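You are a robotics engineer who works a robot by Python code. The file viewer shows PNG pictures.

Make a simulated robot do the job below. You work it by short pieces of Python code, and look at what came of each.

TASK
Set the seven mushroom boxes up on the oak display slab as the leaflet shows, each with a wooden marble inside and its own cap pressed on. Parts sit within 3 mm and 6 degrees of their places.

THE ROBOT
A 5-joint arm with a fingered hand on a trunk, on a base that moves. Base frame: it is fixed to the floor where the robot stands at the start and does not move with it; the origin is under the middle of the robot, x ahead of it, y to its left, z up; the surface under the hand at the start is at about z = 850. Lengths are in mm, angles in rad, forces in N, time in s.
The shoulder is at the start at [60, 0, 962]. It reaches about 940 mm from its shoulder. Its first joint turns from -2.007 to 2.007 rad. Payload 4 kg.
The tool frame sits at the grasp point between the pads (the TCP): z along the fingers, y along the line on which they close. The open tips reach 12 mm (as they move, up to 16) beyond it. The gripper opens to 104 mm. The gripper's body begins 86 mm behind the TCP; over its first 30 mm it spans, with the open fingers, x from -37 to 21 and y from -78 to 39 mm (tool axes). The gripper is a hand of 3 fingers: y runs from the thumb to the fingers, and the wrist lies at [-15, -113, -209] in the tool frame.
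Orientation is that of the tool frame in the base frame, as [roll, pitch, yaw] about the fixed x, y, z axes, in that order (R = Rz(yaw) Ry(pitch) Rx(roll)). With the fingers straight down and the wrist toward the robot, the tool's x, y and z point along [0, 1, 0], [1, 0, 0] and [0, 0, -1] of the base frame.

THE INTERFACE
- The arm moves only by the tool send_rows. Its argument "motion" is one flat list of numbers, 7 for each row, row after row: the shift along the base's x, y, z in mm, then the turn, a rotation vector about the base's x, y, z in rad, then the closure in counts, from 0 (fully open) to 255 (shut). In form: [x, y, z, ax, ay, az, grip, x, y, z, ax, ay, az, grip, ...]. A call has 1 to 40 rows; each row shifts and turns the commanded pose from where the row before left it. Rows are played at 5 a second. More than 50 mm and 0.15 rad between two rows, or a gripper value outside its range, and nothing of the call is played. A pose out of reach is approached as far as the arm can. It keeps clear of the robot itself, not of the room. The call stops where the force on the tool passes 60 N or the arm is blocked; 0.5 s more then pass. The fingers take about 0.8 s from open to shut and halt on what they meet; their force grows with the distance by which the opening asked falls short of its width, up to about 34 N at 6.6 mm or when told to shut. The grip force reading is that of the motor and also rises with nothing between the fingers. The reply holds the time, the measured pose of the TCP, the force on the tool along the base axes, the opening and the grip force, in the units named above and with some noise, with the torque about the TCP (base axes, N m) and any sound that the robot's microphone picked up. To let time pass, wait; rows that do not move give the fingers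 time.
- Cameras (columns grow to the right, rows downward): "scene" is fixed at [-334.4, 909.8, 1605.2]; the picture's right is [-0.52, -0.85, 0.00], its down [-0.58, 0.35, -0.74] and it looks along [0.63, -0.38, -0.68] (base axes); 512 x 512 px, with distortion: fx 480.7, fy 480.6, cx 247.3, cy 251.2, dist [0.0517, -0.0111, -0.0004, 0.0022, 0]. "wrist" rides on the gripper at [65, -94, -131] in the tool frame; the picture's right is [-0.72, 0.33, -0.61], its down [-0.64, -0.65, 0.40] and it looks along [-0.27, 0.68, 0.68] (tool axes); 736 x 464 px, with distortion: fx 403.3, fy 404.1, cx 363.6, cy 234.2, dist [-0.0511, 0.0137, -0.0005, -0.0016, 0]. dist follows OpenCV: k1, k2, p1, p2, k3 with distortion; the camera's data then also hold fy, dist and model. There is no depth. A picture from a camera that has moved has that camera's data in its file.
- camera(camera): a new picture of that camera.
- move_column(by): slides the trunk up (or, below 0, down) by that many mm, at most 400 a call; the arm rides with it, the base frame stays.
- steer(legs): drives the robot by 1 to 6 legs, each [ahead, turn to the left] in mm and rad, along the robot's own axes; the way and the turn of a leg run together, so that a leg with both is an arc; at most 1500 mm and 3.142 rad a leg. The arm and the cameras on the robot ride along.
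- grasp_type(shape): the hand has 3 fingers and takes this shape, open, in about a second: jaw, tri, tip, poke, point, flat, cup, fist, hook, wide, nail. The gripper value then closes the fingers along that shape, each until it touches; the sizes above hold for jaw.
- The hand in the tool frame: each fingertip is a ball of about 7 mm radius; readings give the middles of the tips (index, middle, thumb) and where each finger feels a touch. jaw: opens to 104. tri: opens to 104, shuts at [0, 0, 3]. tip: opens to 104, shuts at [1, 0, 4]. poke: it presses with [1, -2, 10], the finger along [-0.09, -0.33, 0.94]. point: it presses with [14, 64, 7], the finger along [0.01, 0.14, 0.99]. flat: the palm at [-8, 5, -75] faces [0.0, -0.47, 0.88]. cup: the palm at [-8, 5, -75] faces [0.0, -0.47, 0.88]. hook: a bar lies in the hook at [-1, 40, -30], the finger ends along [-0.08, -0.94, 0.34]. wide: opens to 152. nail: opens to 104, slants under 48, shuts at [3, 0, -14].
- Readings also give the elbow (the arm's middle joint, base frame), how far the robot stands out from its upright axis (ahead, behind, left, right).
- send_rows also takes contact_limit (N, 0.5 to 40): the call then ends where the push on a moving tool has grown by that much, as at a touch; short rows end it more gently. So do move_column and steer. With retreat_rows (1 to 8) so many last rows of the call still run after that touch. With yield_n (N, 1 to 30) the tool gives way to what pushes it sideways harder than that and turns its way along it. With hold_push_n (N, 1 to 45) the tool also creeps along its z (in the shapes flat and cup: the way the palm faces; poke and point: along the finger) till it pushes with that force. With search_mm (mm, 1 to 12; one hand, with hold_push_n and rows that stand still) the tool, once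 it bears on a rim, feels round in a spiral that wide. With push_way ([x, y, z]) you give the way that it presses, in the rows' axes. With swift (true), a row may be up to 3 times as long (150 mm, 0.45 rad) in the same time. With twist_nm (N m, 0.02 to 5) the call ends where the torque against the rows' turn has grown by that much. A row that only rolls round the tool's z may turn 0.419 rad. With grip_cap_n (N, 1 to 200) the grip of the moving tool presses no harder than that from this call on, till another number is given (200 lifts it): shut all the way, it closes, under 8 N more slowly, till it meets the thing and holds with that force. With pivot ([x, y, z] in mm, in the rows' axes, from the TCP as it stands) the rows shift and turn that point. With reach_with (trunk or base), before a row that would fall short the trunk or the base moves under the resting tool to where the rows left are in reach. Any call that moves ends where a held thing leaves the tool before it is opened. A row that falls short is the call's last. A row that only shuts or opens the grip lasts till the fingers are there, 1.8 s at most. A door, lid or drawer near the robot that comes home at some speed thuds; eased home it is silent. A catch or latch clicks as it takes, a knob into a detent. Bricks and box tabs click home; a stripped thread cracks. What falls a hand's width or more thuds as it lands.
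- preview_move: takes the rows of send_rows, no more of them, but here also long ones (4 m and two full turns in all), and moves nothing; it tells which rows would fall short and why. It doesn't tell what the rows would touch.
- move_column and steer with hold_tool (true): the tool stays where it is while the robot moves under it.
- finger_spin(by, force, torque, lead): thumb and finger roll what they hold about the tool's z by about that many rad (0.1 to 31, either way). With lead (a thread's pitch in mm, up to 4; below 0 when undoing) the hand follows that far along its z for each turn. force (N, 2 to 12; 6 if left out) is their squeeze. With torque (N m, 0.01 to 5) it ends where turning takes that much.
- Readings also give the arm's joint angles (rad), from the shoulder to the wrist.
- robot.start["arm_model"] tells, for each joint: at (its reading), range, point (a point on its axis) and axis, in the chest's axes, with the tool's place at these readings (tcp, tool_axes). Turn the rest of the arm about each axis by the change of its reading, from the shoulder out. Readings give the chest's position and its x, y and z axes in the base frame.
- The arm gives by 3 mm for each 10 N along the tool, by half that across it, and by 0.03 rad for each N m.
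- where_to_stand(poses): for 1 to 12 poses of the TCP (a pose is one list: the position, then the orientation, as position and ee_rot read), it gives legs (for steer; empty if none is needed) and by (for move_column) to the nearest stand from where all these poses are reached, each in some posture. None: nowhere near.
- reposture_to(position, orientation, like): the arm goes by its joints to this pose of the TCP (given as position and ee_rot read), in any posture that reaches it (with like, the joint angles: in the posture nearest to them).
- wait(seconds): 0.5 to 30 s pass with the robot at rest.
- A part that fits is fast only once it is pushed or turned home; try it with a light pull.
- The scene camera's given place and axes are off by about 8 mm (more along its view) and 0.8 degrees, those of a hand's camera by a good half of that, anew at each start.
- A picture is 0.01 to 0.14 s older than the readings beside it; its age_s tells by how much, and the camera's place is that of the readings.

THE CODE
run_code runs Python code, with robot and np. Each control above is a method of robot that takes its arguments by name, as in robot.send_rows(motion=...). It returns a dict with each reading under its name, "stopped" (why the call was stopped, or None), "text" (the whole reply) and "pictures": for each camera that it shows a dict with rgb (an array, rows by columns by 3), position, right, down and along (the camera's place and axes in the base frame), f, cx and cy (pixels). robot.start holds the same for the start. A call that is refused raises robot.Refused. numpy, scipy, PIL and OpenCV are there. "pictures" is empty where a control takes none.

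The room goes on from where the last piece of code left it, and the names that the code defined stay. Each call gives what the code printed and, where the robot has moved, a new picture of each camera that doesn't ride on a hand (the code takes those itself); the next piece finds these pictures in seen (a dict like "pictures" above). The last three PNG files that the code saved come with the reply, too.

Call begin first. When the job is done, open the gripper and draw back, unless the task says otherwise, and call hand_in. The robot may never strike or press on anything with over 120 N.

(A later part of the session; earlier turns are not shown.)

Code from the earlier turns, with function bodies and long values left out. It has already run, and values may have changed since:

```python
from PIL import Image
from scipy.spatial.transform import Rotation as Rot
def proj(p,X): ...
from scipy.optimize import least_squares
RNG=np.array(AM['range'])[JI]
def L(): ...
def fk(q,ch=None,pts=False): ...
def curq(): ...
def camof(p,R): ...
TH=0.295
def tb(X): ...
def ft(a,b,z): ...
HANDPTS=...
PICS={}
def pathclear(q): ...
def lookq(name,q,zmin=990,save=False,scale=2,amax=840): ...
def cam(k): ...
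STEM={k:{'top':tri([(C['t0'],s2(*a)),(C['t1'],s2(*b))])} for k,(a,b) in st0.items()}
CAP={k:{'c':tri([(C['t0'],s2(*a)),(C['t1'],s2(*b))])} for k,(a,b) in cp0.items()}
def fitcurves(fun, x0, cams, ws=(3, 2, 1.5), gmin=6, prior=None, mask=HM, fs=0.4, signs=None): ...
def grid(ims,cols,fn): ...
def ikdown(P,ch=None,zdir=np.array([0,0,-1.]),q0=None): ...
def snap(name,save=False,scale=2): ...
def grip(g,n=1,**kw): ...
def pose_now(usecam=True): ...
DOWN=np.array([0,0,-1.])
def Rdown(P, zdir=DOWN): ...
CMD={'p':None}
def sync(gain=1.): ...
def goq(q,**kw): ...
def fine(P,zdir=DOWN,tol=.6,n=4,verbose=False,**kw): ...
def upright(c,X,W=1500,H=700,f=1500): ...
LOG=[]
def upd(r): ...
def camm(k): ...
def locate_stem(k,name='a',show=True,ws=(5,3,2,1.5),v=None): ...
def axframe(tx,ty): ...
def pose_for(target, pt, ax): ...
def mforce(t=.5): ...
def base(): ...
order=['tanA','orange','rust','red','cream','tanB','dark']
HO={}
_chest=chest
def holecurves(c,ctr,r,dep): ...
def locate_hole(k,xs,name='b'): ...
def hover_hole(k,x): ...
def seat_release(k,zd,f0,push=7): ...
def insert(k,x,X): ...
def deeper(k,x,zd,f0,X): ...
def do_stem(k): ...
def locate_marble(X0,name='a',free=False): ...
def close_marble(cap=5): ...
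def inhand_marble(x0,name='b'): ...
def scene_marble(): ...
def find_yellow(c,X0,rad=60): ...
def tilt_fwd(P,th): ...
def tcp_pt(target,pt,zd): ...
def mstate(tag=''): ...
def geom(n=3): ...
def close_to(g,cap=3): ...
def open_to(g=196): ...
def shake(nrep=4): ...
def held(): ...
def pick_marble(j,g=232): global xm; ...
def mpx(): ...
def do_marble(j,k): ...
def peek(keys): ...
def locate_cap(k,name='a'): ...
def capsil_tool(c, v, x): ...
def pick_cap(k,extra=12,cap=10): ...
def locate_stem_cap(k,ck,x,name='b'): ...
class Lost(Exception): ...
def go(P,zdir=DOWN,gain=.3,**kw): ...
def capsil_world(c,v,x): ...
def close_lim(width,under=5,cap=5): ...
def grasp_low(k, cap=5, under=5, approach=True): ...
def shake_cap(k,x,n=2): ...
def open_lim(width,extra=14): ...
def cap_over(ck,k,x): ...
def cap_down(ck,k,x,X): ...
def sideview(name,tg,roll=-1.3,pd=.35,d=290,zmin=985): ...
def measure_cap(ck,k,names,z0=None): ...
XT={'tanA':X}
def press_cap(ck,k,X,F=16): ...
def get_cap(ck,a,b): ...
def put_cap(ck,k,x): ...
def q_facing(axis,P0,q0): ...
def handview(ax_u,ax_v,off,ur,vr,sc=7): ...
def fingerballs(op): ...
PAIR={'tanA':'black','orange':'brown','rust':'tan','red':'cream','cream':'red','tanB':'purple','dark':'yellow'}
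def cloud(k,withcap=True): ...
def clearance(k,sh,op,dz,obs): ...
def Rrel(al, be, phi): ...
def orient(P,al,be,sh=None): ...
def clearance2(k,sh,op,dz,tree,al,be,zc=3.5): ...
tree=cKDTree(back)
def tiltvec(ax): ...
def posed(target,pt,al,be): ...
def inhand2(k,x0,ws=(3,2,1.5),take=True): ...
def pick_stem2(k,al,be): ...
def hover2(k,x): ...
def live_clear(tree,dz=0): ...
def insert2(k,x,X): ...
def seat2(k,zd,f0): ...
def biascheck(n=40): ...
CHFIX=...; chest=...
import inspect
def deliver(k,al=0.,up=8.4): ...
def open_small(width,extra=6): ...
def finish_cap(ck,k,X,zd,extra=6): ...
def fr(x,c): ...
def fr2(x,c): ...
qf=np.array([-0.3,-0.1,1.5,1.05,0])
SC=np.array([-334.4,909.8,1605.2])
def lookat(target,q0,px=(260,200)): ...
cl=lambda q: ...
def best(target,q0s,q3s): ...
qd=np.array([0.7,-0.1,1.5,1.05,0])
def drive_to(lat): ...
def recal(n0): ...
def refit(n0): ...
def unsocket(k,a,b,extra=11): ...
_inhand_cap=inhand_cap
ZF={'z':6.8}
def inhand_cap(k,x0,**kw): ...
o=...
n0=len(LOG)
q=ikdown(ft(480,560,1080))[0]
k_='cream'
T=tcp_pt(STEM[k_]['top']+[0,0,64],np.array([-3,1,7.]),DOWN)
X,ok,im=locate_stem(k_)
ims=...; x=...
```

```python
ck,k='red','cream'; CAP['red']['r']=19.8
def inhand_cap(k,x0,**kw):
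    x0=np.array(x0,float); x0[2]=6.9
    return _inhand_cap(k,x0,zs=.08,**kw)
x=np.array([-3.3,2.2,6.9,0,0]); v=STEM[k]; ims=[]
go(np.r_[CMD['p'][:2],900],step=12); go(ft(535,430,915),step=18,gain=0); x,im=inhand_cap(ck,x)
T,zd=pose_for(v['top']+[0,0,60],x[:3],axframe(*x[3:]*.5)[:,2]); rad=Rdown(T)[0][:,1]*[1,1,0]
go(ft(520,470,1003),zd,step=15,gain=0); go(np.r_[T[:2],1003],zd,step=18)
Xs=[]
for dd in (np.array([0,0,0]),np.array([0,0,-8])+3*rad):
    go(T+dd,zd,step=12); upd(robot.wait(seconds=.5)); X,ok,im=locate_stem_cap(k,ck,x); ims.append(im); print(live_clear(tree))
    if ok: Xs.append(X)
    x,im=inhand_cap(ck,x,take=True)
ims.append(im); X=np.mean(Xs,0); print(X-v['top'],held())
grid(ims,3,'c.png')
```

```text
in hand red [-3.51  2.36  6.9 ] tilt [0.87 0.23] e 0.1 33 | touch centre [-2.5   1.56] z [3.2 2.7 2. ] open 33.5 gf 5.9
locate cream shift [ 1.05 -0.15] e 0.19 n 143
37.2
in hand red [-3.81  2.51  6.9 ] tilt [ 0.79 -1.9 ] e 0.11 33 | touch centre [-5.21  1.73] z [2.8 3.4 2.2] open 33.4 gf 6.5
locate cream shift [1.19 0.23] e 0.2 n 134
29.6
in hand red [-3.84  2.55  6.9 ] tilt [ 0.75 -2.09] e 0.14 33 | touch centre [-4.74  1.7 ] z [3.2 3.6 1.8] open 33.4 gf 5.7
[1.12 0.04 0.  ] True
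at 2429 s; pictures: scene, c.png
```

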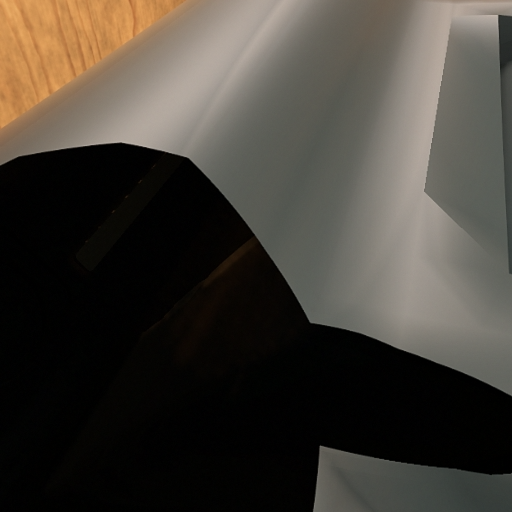

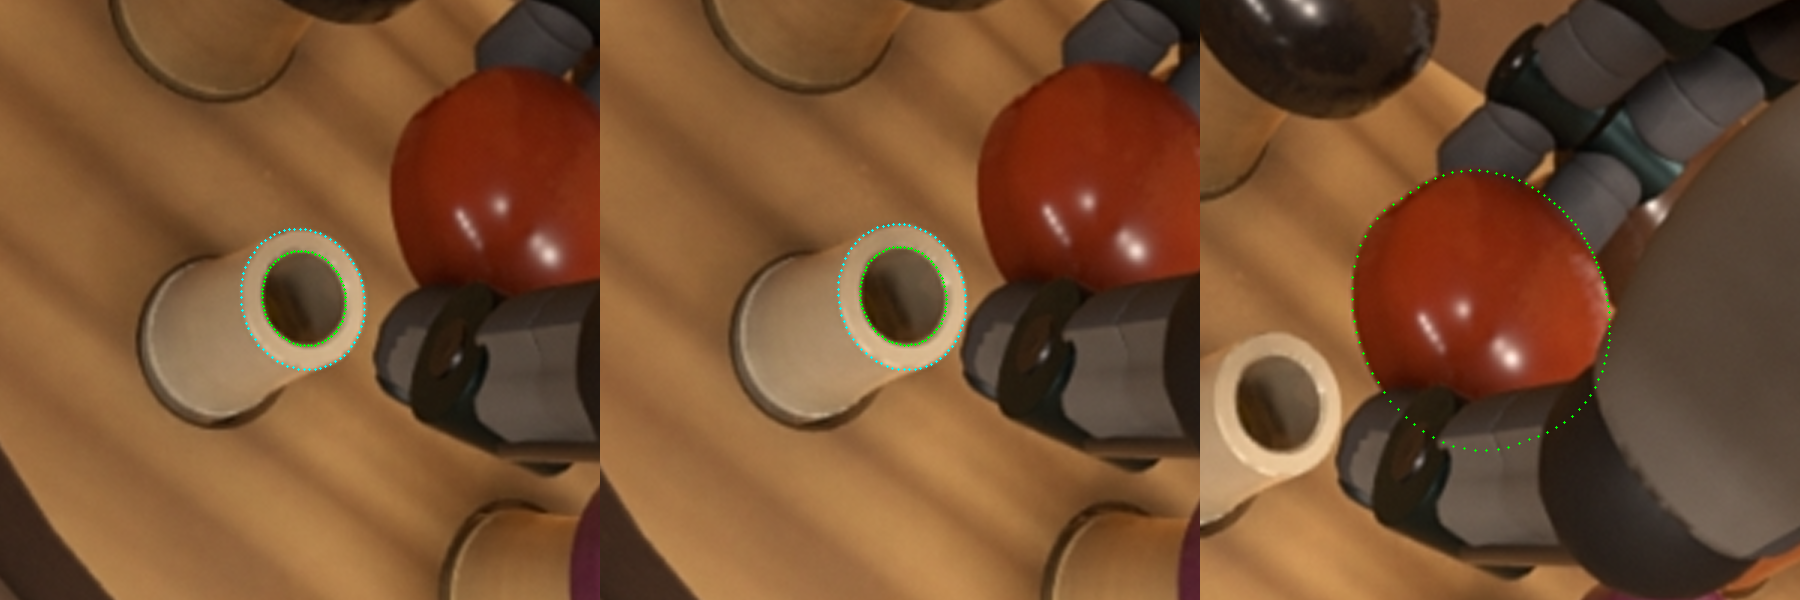

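```python
X=v['top']+[.9,.03,0]; x=np.array([-3.6,2.3,6.9,5,-10.])
T,zd=pose_for(X+[0,0,10],x[:3],axframe(*x[3:]*.7)[:,2])
r=fine(T+[0,0,35],zd,tol=.8,n=1,step=8); r=go(T+[0,0,8],zd,step=4,contact_limit=3,gain=.5); print('clear',live_clear(tree))
ims=[]
if not r['stopped']:
    x2,im=inhand_cap(ck,x); ims.append(im)
    r=fine(T,zd,tol=.5,n=4,contact_limit=3,step=4); f0=mforce(); p,R=pose_now(); print('cap - rim',p+R@x[:3]-X,'clear',live_clear(tree))
    if not r['stopped']:
        r=go(CMD['p']-[0,0,13],zd,step=1,ease=False,contact_limit=3,gain=0); f1=mforce(); p,R=pose_now(); d=p+R@x[:3]-X; print('cap - rim',d,'F',f1-f0,'M',L()['wrist_torque'],'clear',live_clear(tree),L()['touch'])
        x2,im=inhand_cap(ck,x); ims.append(im)
Image.fromarray(PICS['b']['rgb']).resize((1472,928)).save('w.png')
```

```text
clear 12.6
in hand red [-3.43  2.16  6.9 ] tilt [ 0.22 -0.46] e 0.1 30 | touch centre [-4.32  0.46] z [3.3 3.1 1.8] open 33.9 gf 6.1
cap - rim [-0.18 -0.26  9.82] clear 9.8
STOP stopped in row 12: the force on the tool changed by as much as was asked; the commanded pose now lies on the row's line, as far along as the tool got
cap - rim [-0.68  0.3   0.31] F [ 0.15 -0.3   1.05] M [0.01, -0.03, -0.01] clear 7.1 [[3.4, 19.3, 2.2], [-8.6, 19.4, 3.7], [-0.8, -17.1, 1.1]]
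in hand red [-4.    2.82  6.9 ] tilt [-0.22 -0.82] e 0.12 29 | touch centre [-4.45  1.18] z [2.2 3.7 1.1] open 32.5 gf 6.1
at 2442 s; pictures: scene, w.png
```

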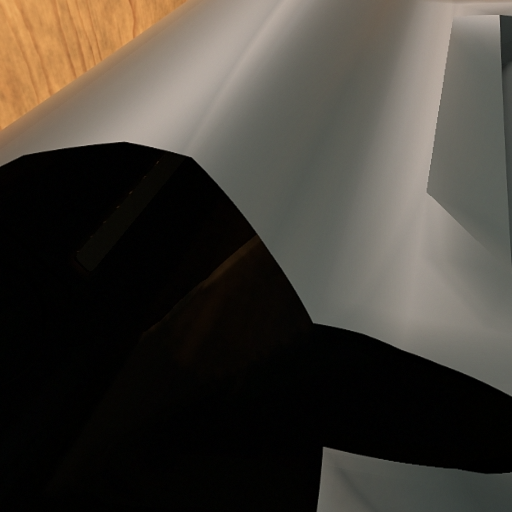

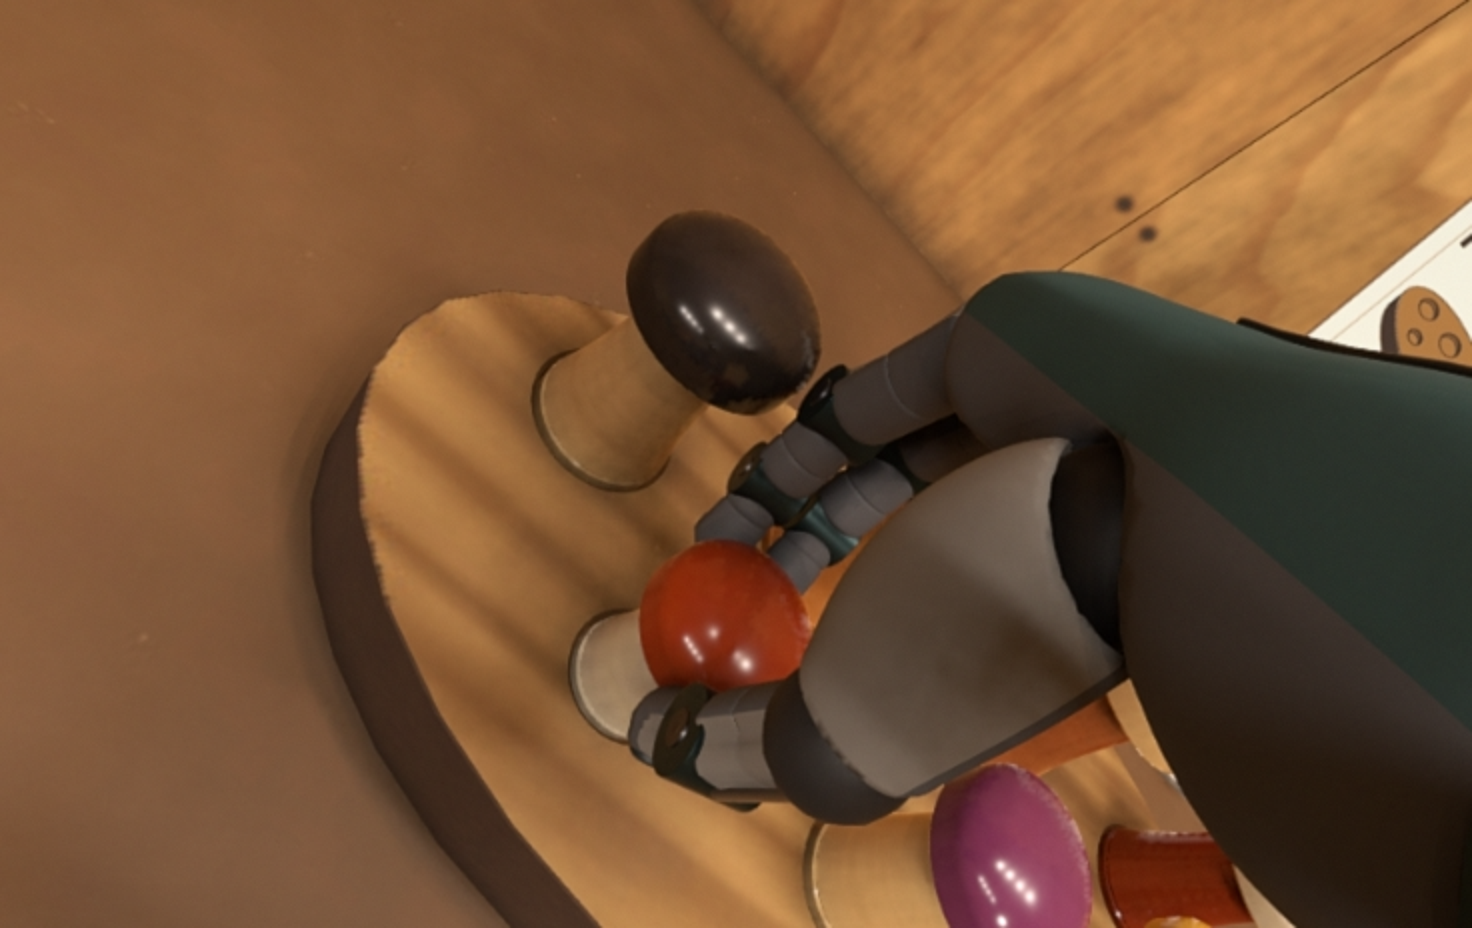

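```python
open_small(2*CAP[ck]['r'],4)
r=go(CMD['p']+[0,0,42],zd,step=4,contact_limit=3,gain=0); print(r['stopped'],live_clear(tree),L().get('touch'))
if not r['stopped']:
    press_cap(ck,k,X); XT[k]=X
print([ (e['t'],e.get('heard')) for e in LOG[-40:] if e.get('heard')])
snap('w'); Image.fromarray(PICS['w']['rgb']).resize((1472,928)).save('w.png')
```

```text
[t=2444.0] {'heard': 'snap'}
opened 42.6 [[5.9, 28.9, 4.6], [-11.9, 29.6, 4.5], [0.4, -29.7, 2.4]] None clear 5.1
None 22.2 None
STOP stopped in row 10: the force on the tool changed by as much as was asked; the commanded pose now lies on the row's line, as far along as the tool got
 contact z-T 0.5 [ 0.15 -0.12  0.88]
  z-T 0.0 [-0.54 -0.27  7.32]
  z-T -0.2 [-0.7  -1.25 11.71]
  z-T -0.4 [-0.79 -0.21 17.6 ]
[(2444.0, 'snap')]
at 2463 s; pictures: scene, w.png
```

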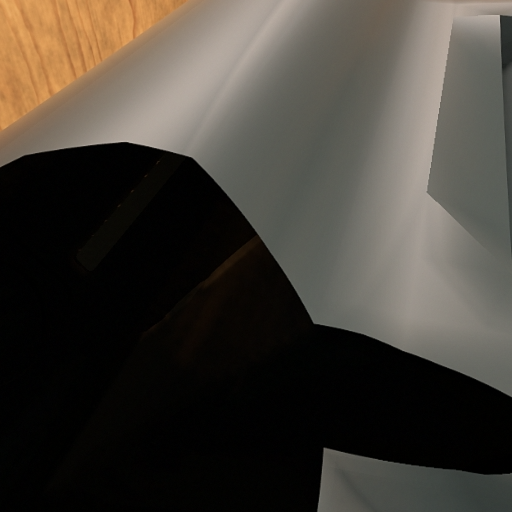

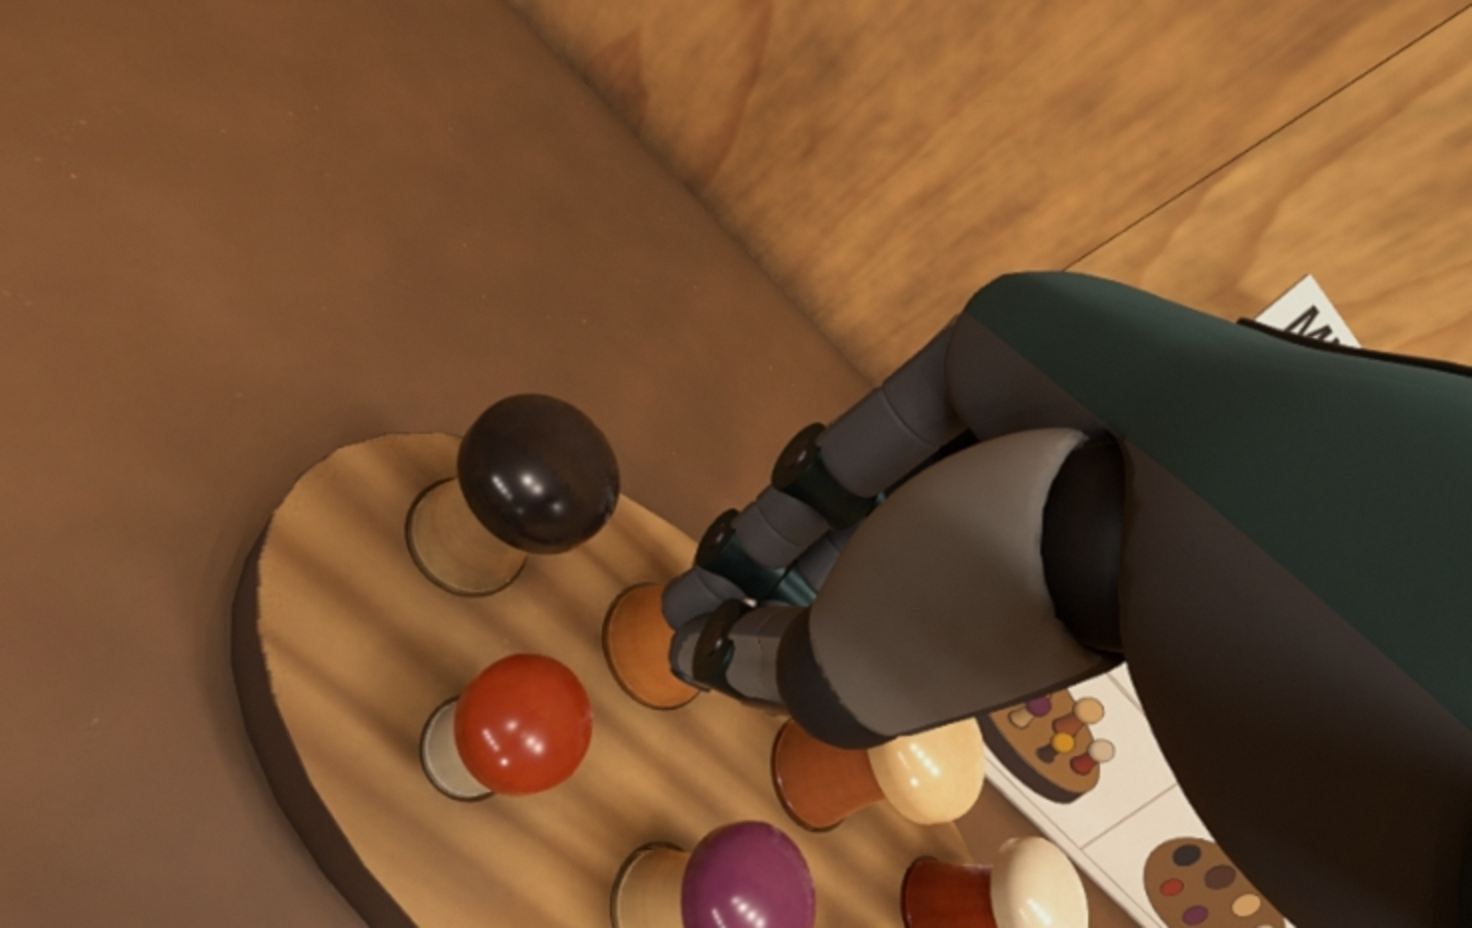

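```python
go(ft(470,790,1080)); grip(0,grip_cap_n=10)
def viewq(campos,target,px=(230,215),zmin=1010):
    best=None
    for q0 in ([0,0,1.8,.5,0],[0,.3,1.3,1.3,-2.3],[.2,0,1.8,.8,1.5],[-.2,0,1.8,1.,-1.],[0,.3,1.3,1.4,2.3]):
        def f(q):
            p,R=fk(q); c=camof(p,R); d=target-c['position']; d/=np.linalg.norm(d)
            dd=np.array([(px[0]-363.6)/403,(px[1]-234.2)/403,1]); dd/=np.linalg.norm(dd)
            w=dd[0]*np.array(c['right'])+dd[1]*np.array(c['down'])+dd[2]*np.array(c['along'])
            return np.r_[(d-w)*1000,(c['position']-campos)*.5,max(0,zmin-(p+HANDPTS@R.T)[:,2].min())*5]
        o=least_squares(f,cl(q0),bounds=(RNG[:,0]+.1,RNG[:,1]-.1))
        if best is None or o.cost<best.cost-20: best=o
    q=best.x; p,R=fk(q); c=camof(p,R); print(q,'cam',tb(c['position']),'tcp',tb(p),proj(c,target),pathclear(q)); return q
SL=ft(530,712,925)
qa=viewq(ft(330,720,1200),SL); qb=viewq(ft(500,720,1290),SL)
```

```text
[ 0.   -0.21  2.13  0.63 -1.53] cam [ 342.12  725.63 1199.44] tcp [ 486.4   716.95 1103.39] [[230.61 214.97]] (999, 1062, 545, 659)
[0.26 0.2  1.5  1.32 0.01] cam [ 500.  720. 1290.] tcp [ 496.86  653.7  1129.65] [[230.42 215.01]] (225, 1070, 585, 604)
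at 2469 s; pictures: scene
```

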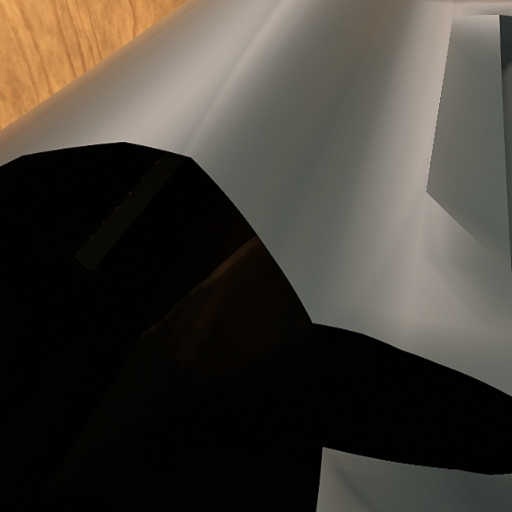

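```python
lookq('fa',qa,zmin=1010); lookq('fb',qb,zmin=1010)
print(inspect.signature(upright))
Image.fromarray(PICS['fa']['rgb']).resize((1472,928),Image.BICUBIC).save('fa.png'); Image.fromarray(PICS['fb']['rgb']).resize((1472,928),Image.BICUBIC).save('fb.png')
```

```text
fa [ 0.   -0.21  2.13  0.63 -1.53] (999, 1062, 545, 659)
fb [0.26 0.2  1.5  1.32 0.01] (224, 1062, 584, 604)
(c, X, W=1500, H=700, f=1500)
at 2482 s; pictures: scene, fa.png, fb.png
```

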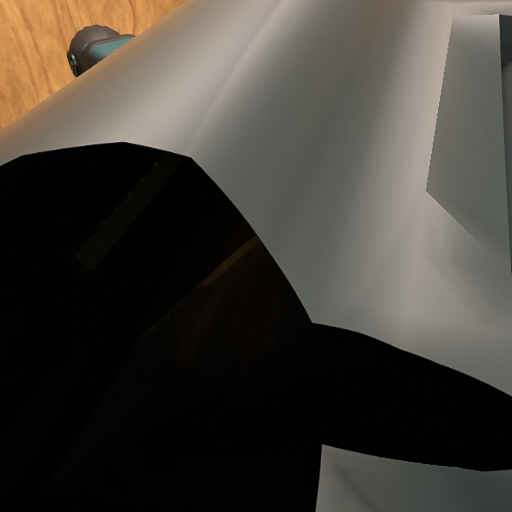

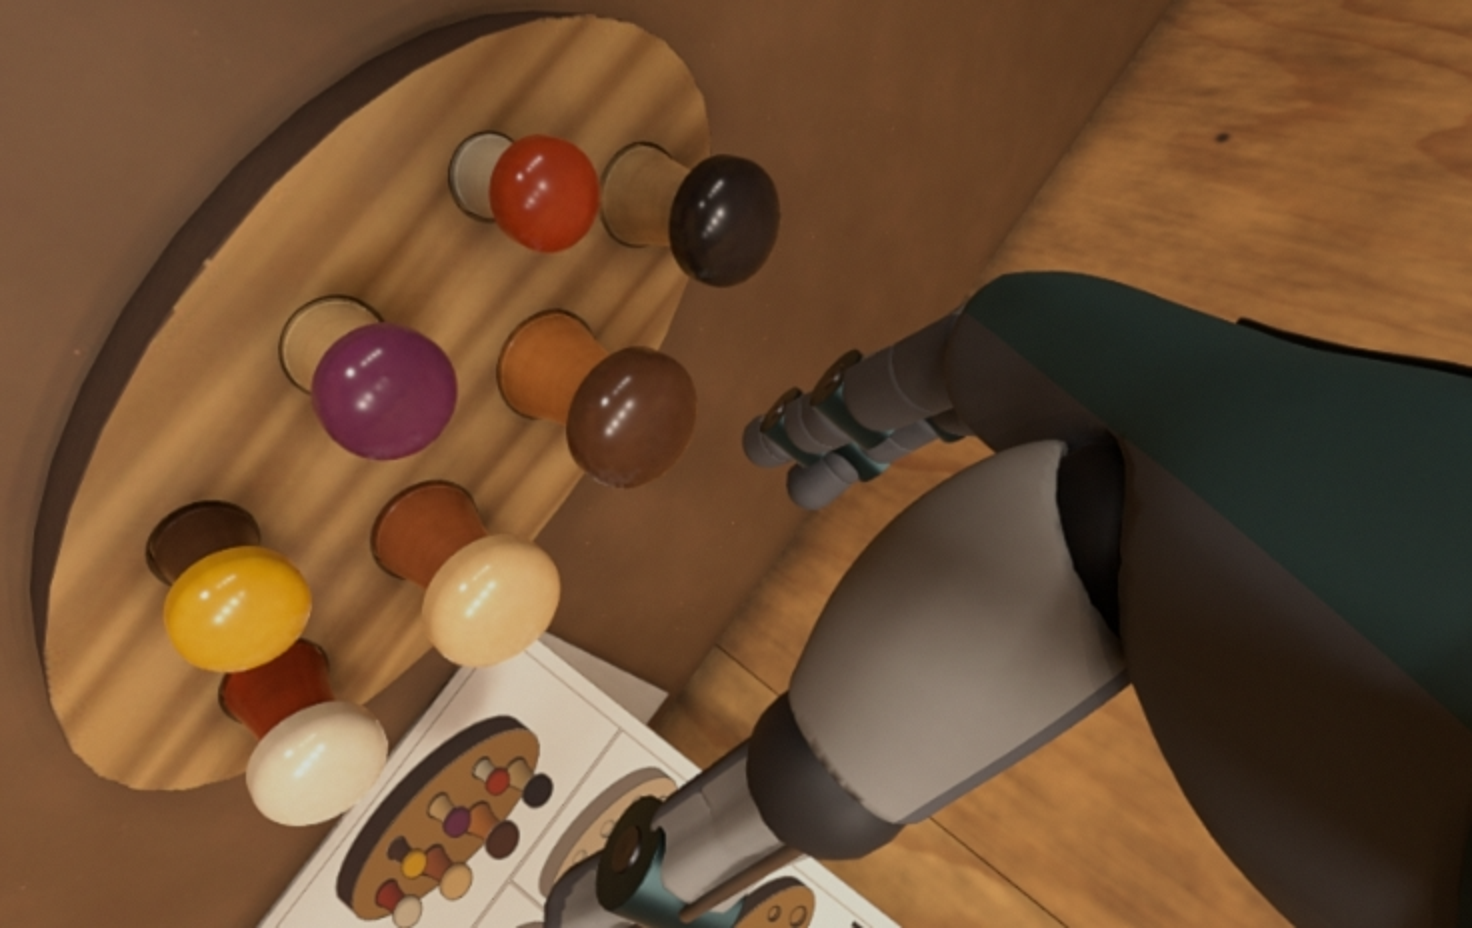

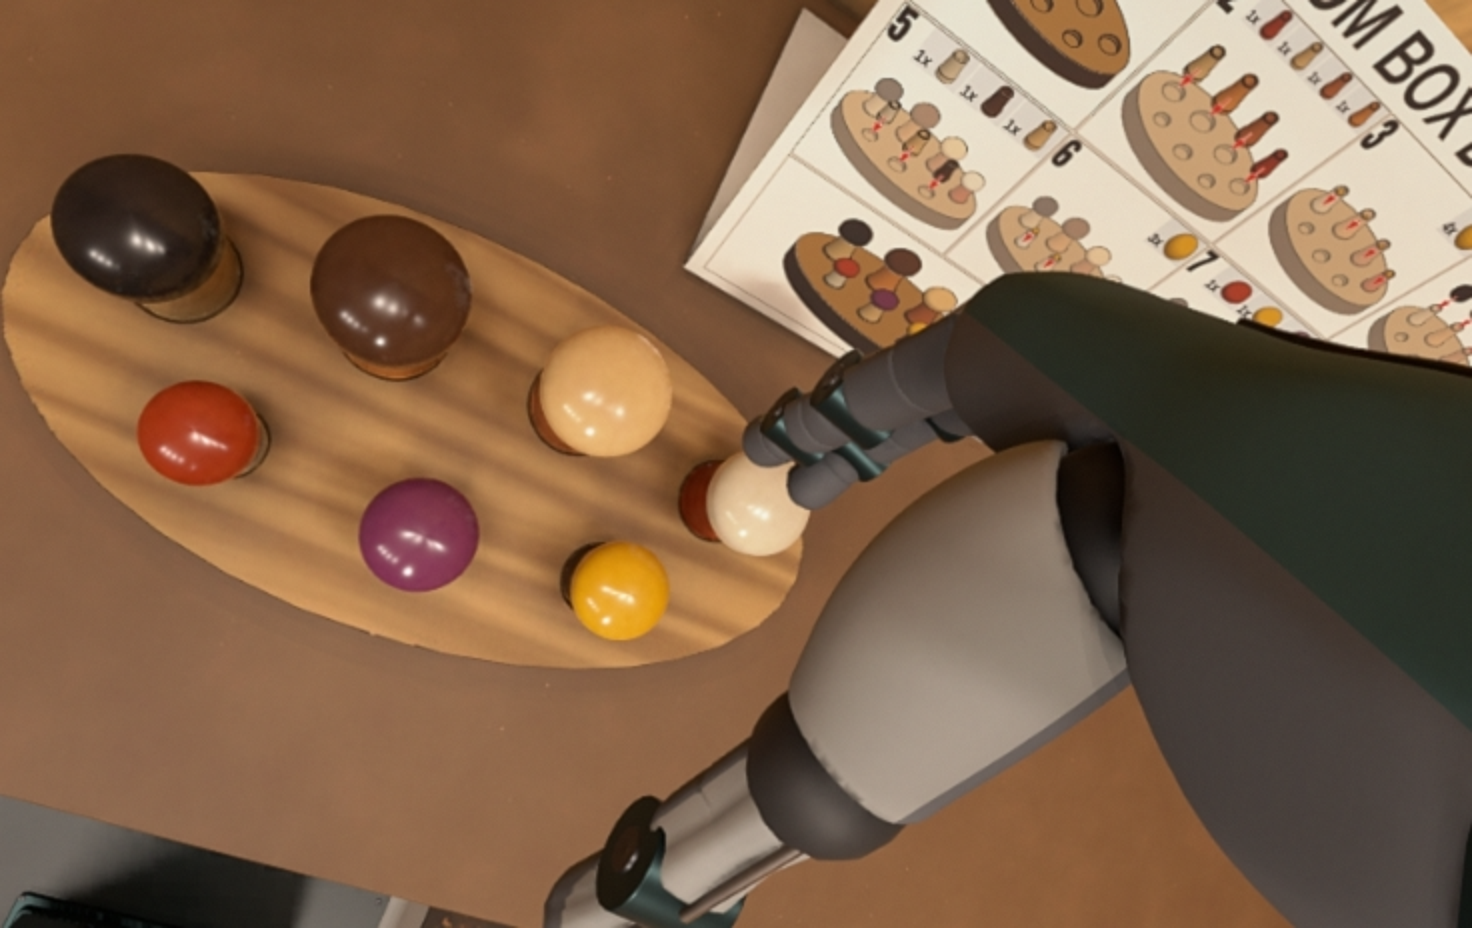

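```python
print(pathclear(qf)); goq(qf); goq(qd)
def drive_right(lat):
    def leg(a,t):
        r=upd(robot.steer(legs=[[float(a),float(t)]])); print(base(),r['stopped'])
        if r['stopped']: raise Lost(r['stopped'])
    (d,l),h=base(); leg(-70-d,0)
    leg(0,TH+np.pi/2-base()[1]); leg(lat-base()[0][1],0); leg(0,TH-base()[1])
    if abs(TH-base()[1])>.02: leg(0,TH-base()[1])
    leg(0-base()[0][0],0); upd(robot.wait(seconds=1))
    cr,Rr=_chest(); CHFIX['c']=cr-[0,0,.4]; CHFIX['R']=Rot.from_rotvec([0,0,np.arctan2(Rr[1,0],Rr[0,0])]).as_matrix(); CMD['p']=None; print(tb(cr))
drive_right(314)
print([(k_,PICS[k_]['q']) for k_ in list(PICS)[-16:]])
```

```text
(230, 1089, 605, 604)
(array([-69.  , 761.45]), 0.282) None
(array([-68.15, 758.06]), 1.894) None
(array([-60.47, 313.84]), 1.894) None
(array([-55.92, 315.38]), 0.272) None
(array([-59.89, 321.92]), 0.3) None
(array([  1.74, 319.39]), 0.301) None
[   0.11  317.48 1051.1 ]
[('y1', array([ 0.12,  0.17,  1.92,  0.64, -1.5 ])), ('y2', array([ 0.18, -0.1 ,  2.52, -0.19, -1.3 ])), ('z0', array([-0.82,  0.29,  2.11, -0.47, -1.3 ])), ('k0', array([-0.78,  0.3 ,  1.45,  1.02, -1.7 ])), ('k1', array([-0.92,  0.53,  1.09,  1.25, -2.3 ])), ('k2', array([-0.6 ,  0.05,  1.84,  0.73,  0.  ])), ('k3', array([-0.73,  0.3 ,  1.45,  0.93, -1.  ])), ('z1', array([-0.75, -0.05,  2.49, -0.45, -1.3 ])), ('z2', array([-0.85, -0.04,  2.42, -0.35, -1.7 ])), ('z3', array([-0.63, -0.17,  2.52, -0.27, -1.  ])), ('w', array([-0.07, -0.11,  2.23,  0.38,  0.  ])), ('pcream', array([-0.98,  1.01,  0.35,  1.65, -2.58])), ('ptanB', array([-0.88,  0.73,  0.81,  1.51, -2.29])), ('pdark', array([-0.76,  0.53,  1.17,  1.37, -2.3 ])), ('fa', array([ 0.  , -0.21,  2.12,  0.62, -1.53])), ('fb', array([0.26, 0.19, 1.51, 1.32, 0.  ]))]
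at 2505 s; pictures: scene
```

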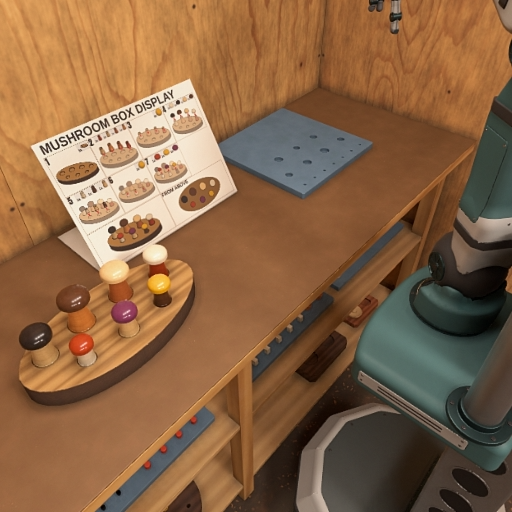

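```python
n0=len(LOG); goq(qf); goq(ikdown(ft(480,450,1080))[0])
for n_ in ('z3','z1','z2','k3','k0'):
    lookq('f'+n_,np.array(PICS[n_]['q']),zmin=1005)
refit(n0+1)
ims=[upright(cam('f'+n_),ft(520,712,935),W=1700,H=560,f=f_) for n_,f_ in (('z3',1700),('z1',1500),('z2',1300)) if 'f'+n_ in PICS]
Image.fromarray(np.vstack([np.array(i) for i in ims])).save('side.png')
```

```text
fz3 [-0.63 -0.17  2.52 -0.27 -1.  ] (218, 1013, 560, 431)
fz1 [-0.75 -0.05  2.49 -0.45 -1.3 ] (274, 1012, 461, 490)
fz2 [-0.85 -0.04  2.42 -0.35 -1.7 ] (283, 1010, 447, 505)
fk3 [-0.73  0.3   1.45  0.93 -1.  ] (271, 1016, 511, 518)
fk0 [-0.78  0.3   1.45  1.02 -1.7 ] (999, 1064, 525, 583)
chest [ -92.2   303.97 1051.53  298.6 ] read [ -92.2  304.  1051.1] 0.29894742876000424 rms 0.5576238491634672
at 2522 s; pictures: scene, side.png
```

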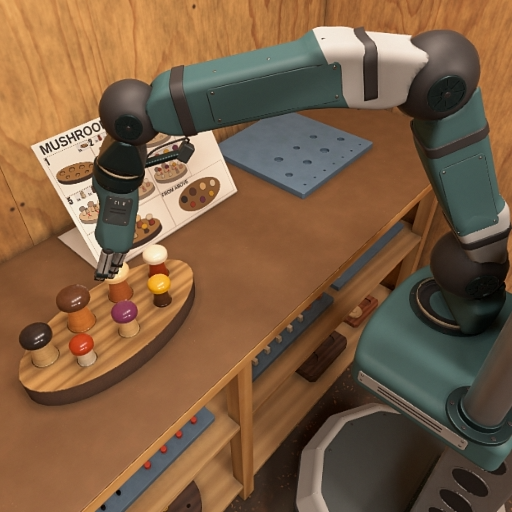

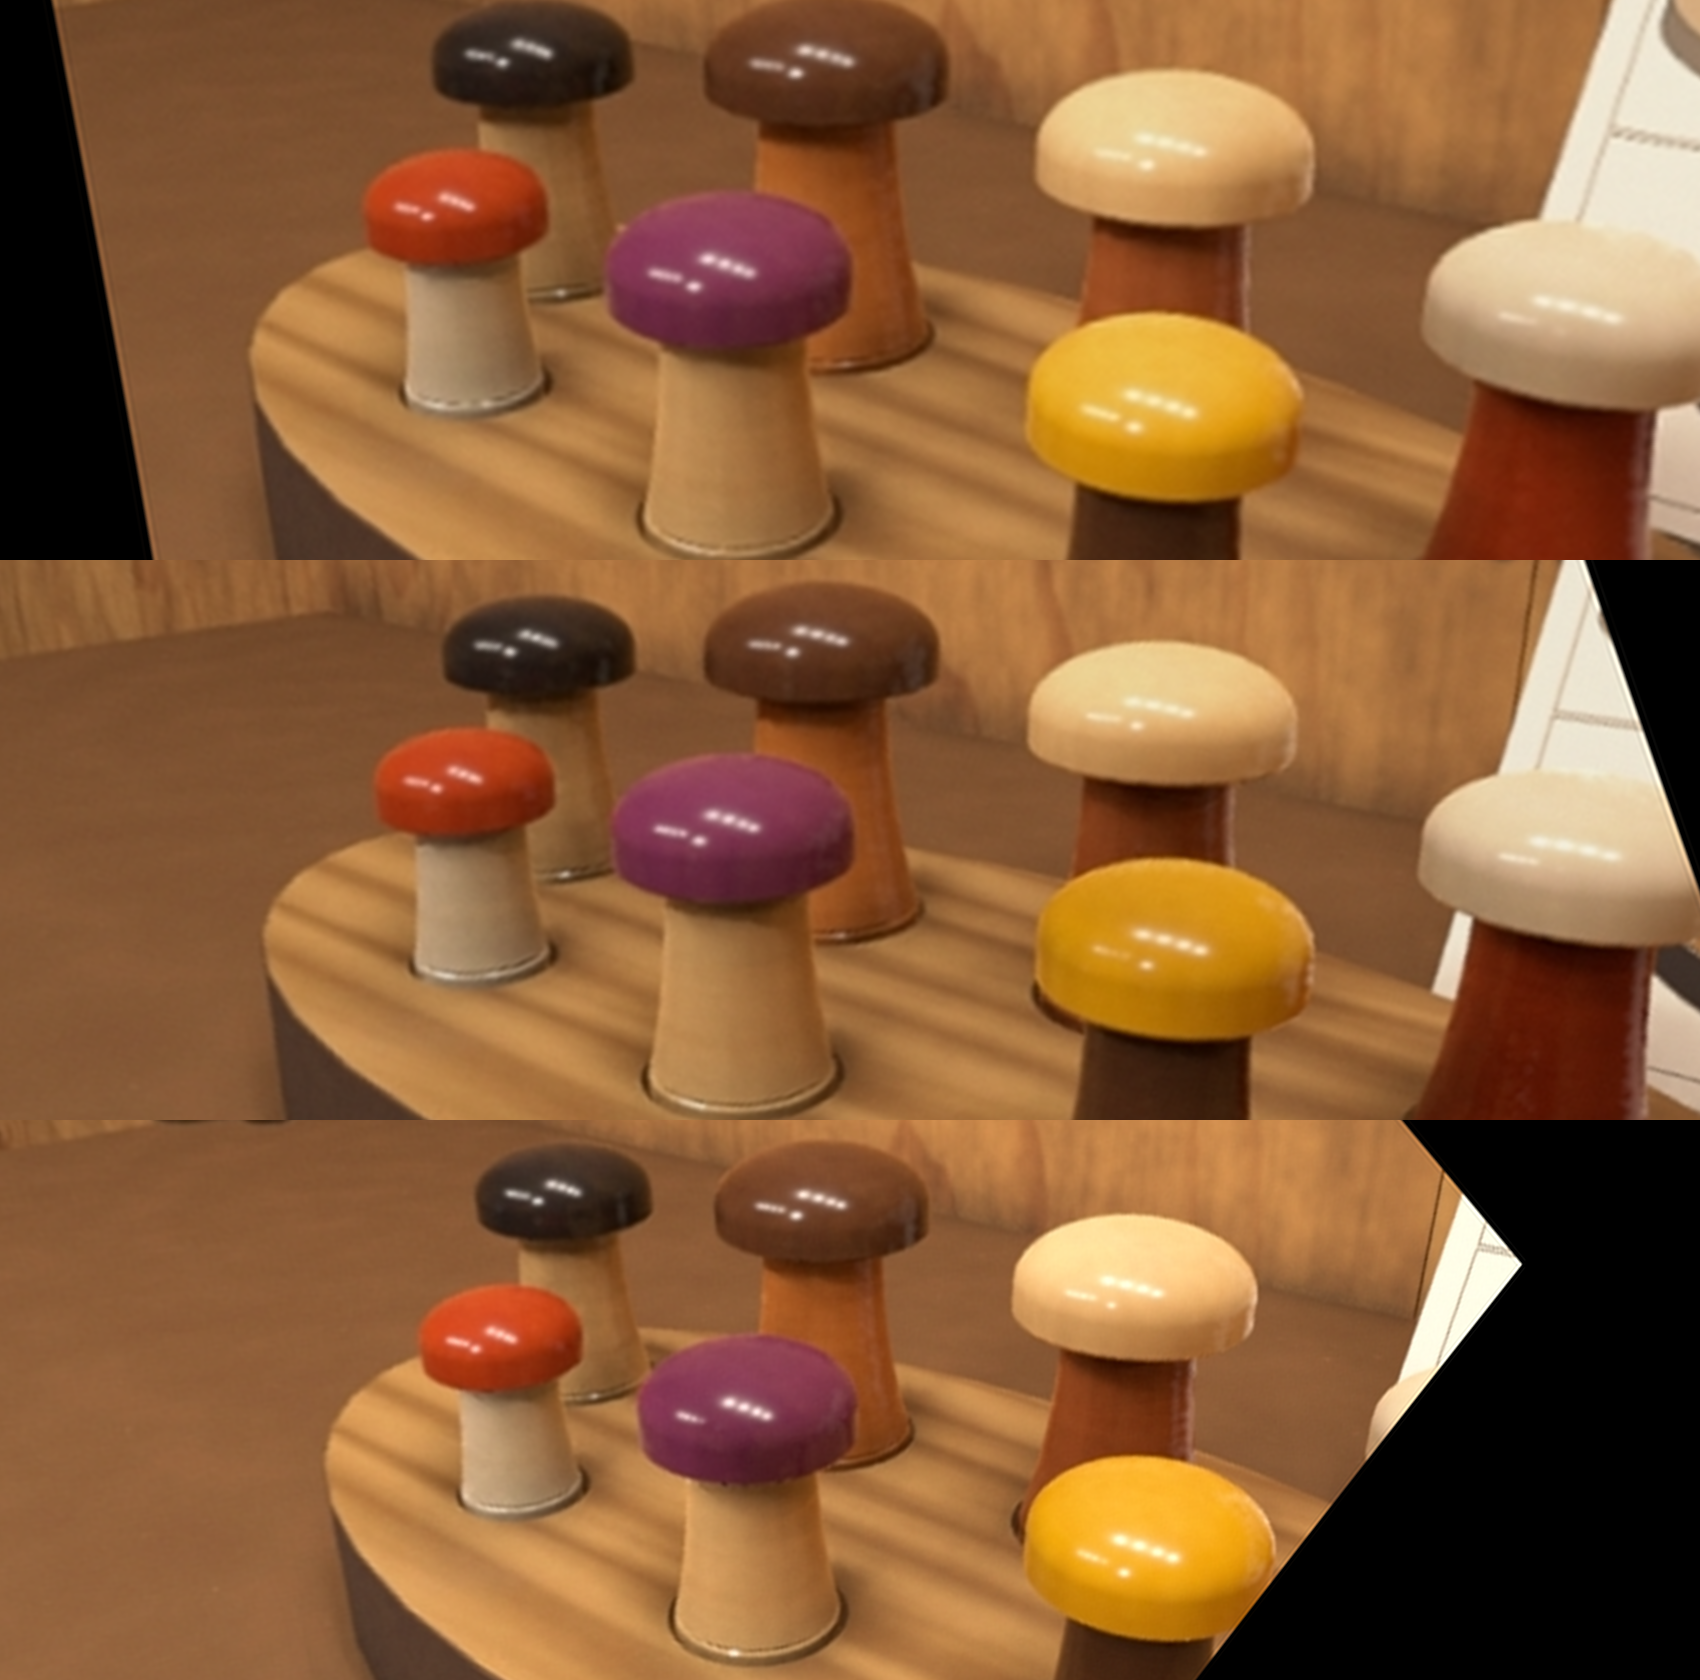

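```python
ims=[]
for k_ in order:
    ims.append(measure_cap(PAIR[k_],k_,['fz1','fz3','fz2','fk3','fk0']))
    print('    rim - recess centre',(STEM[k_]['top'][:2]-HO[k_]['c'][:2]).round(1))
# free cap shape for the front row, to separate skirt height from seating
for k_ in ['cream','tanB','dark','red']:
    v_=CAP[PAIR[k_]]; t_=STEM[k_]['top']; cams=[cam(n_) for n_ in ['fz1','fz3','fz2','fk3','fk0']]
    ff=lambda x,c:capsil_world(c,dict(v_,r=x[3],hs=x[4],h=x[5]),np.r_[x[:3],0,0])
    x_,e_,n_=fitcurves(ff,np.r_[t_+[0,0,.5],v_['r'],v_['hs'],v_['h']],cams,ws=(4,2.5,1.5),gmin=4); print(k_,x_[:3]-t_,x_[3:],round(e_,2),n_)
grid(ims,3,'c.png')
```

```text
black cap - rim [1.44 1.39 1.53] tilt [ 0.31 -0.23] 0.26 410
    rim - recess centre [-0.5 -1. ]
brown cap - rim [1.35 1.28 1.42] tilt [-0.36  0.02] 0.32 476
    rim - recess centre [-0.6 -1.4]
tan cap - rim [1.37 0.32 1.43] tilt [-0.04  0.25] 0.34 472
    rim - recess centre [-0.9 -0.6]
cream cap - rim [ 0.86 -0.08  2.18] tilt [-0.53 -1.28] 0.58 336
    rim - recess centre [-0.3 -0.3]
red cap - rim [-0.25  1.22  0.75] tilt [0.05 0.5 ] 0.26 427
    rim - recess centre [-0.  -0.4]
purple cap - rim [0.73 1.03 0.67] tilt [-0.22 -0.49] 0.46 444
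    rim - recess centre [-0.6 -0.7]
yellow cap - rim [ 0.46 -0.5   1.5 ] tilt [ 0.09 -0.37] 0.29 429
    rim - recess centre [-0.4  0.1]
cream [-0.34  0.7   0.89] [19.62  8.31  9.49] 0.25 427
tanB [0.4  0.61 0.67] [22.55  7.93 11.86] 0.42 459
dark [ 0.58 -0.4   1.38] [21.27  8.09 10.42] 0.27 425
red [ 0.12 -0.32  2.79] [24.22  8.95  9.81] 0.29 329
at 2522 s; pictures: c.png
```

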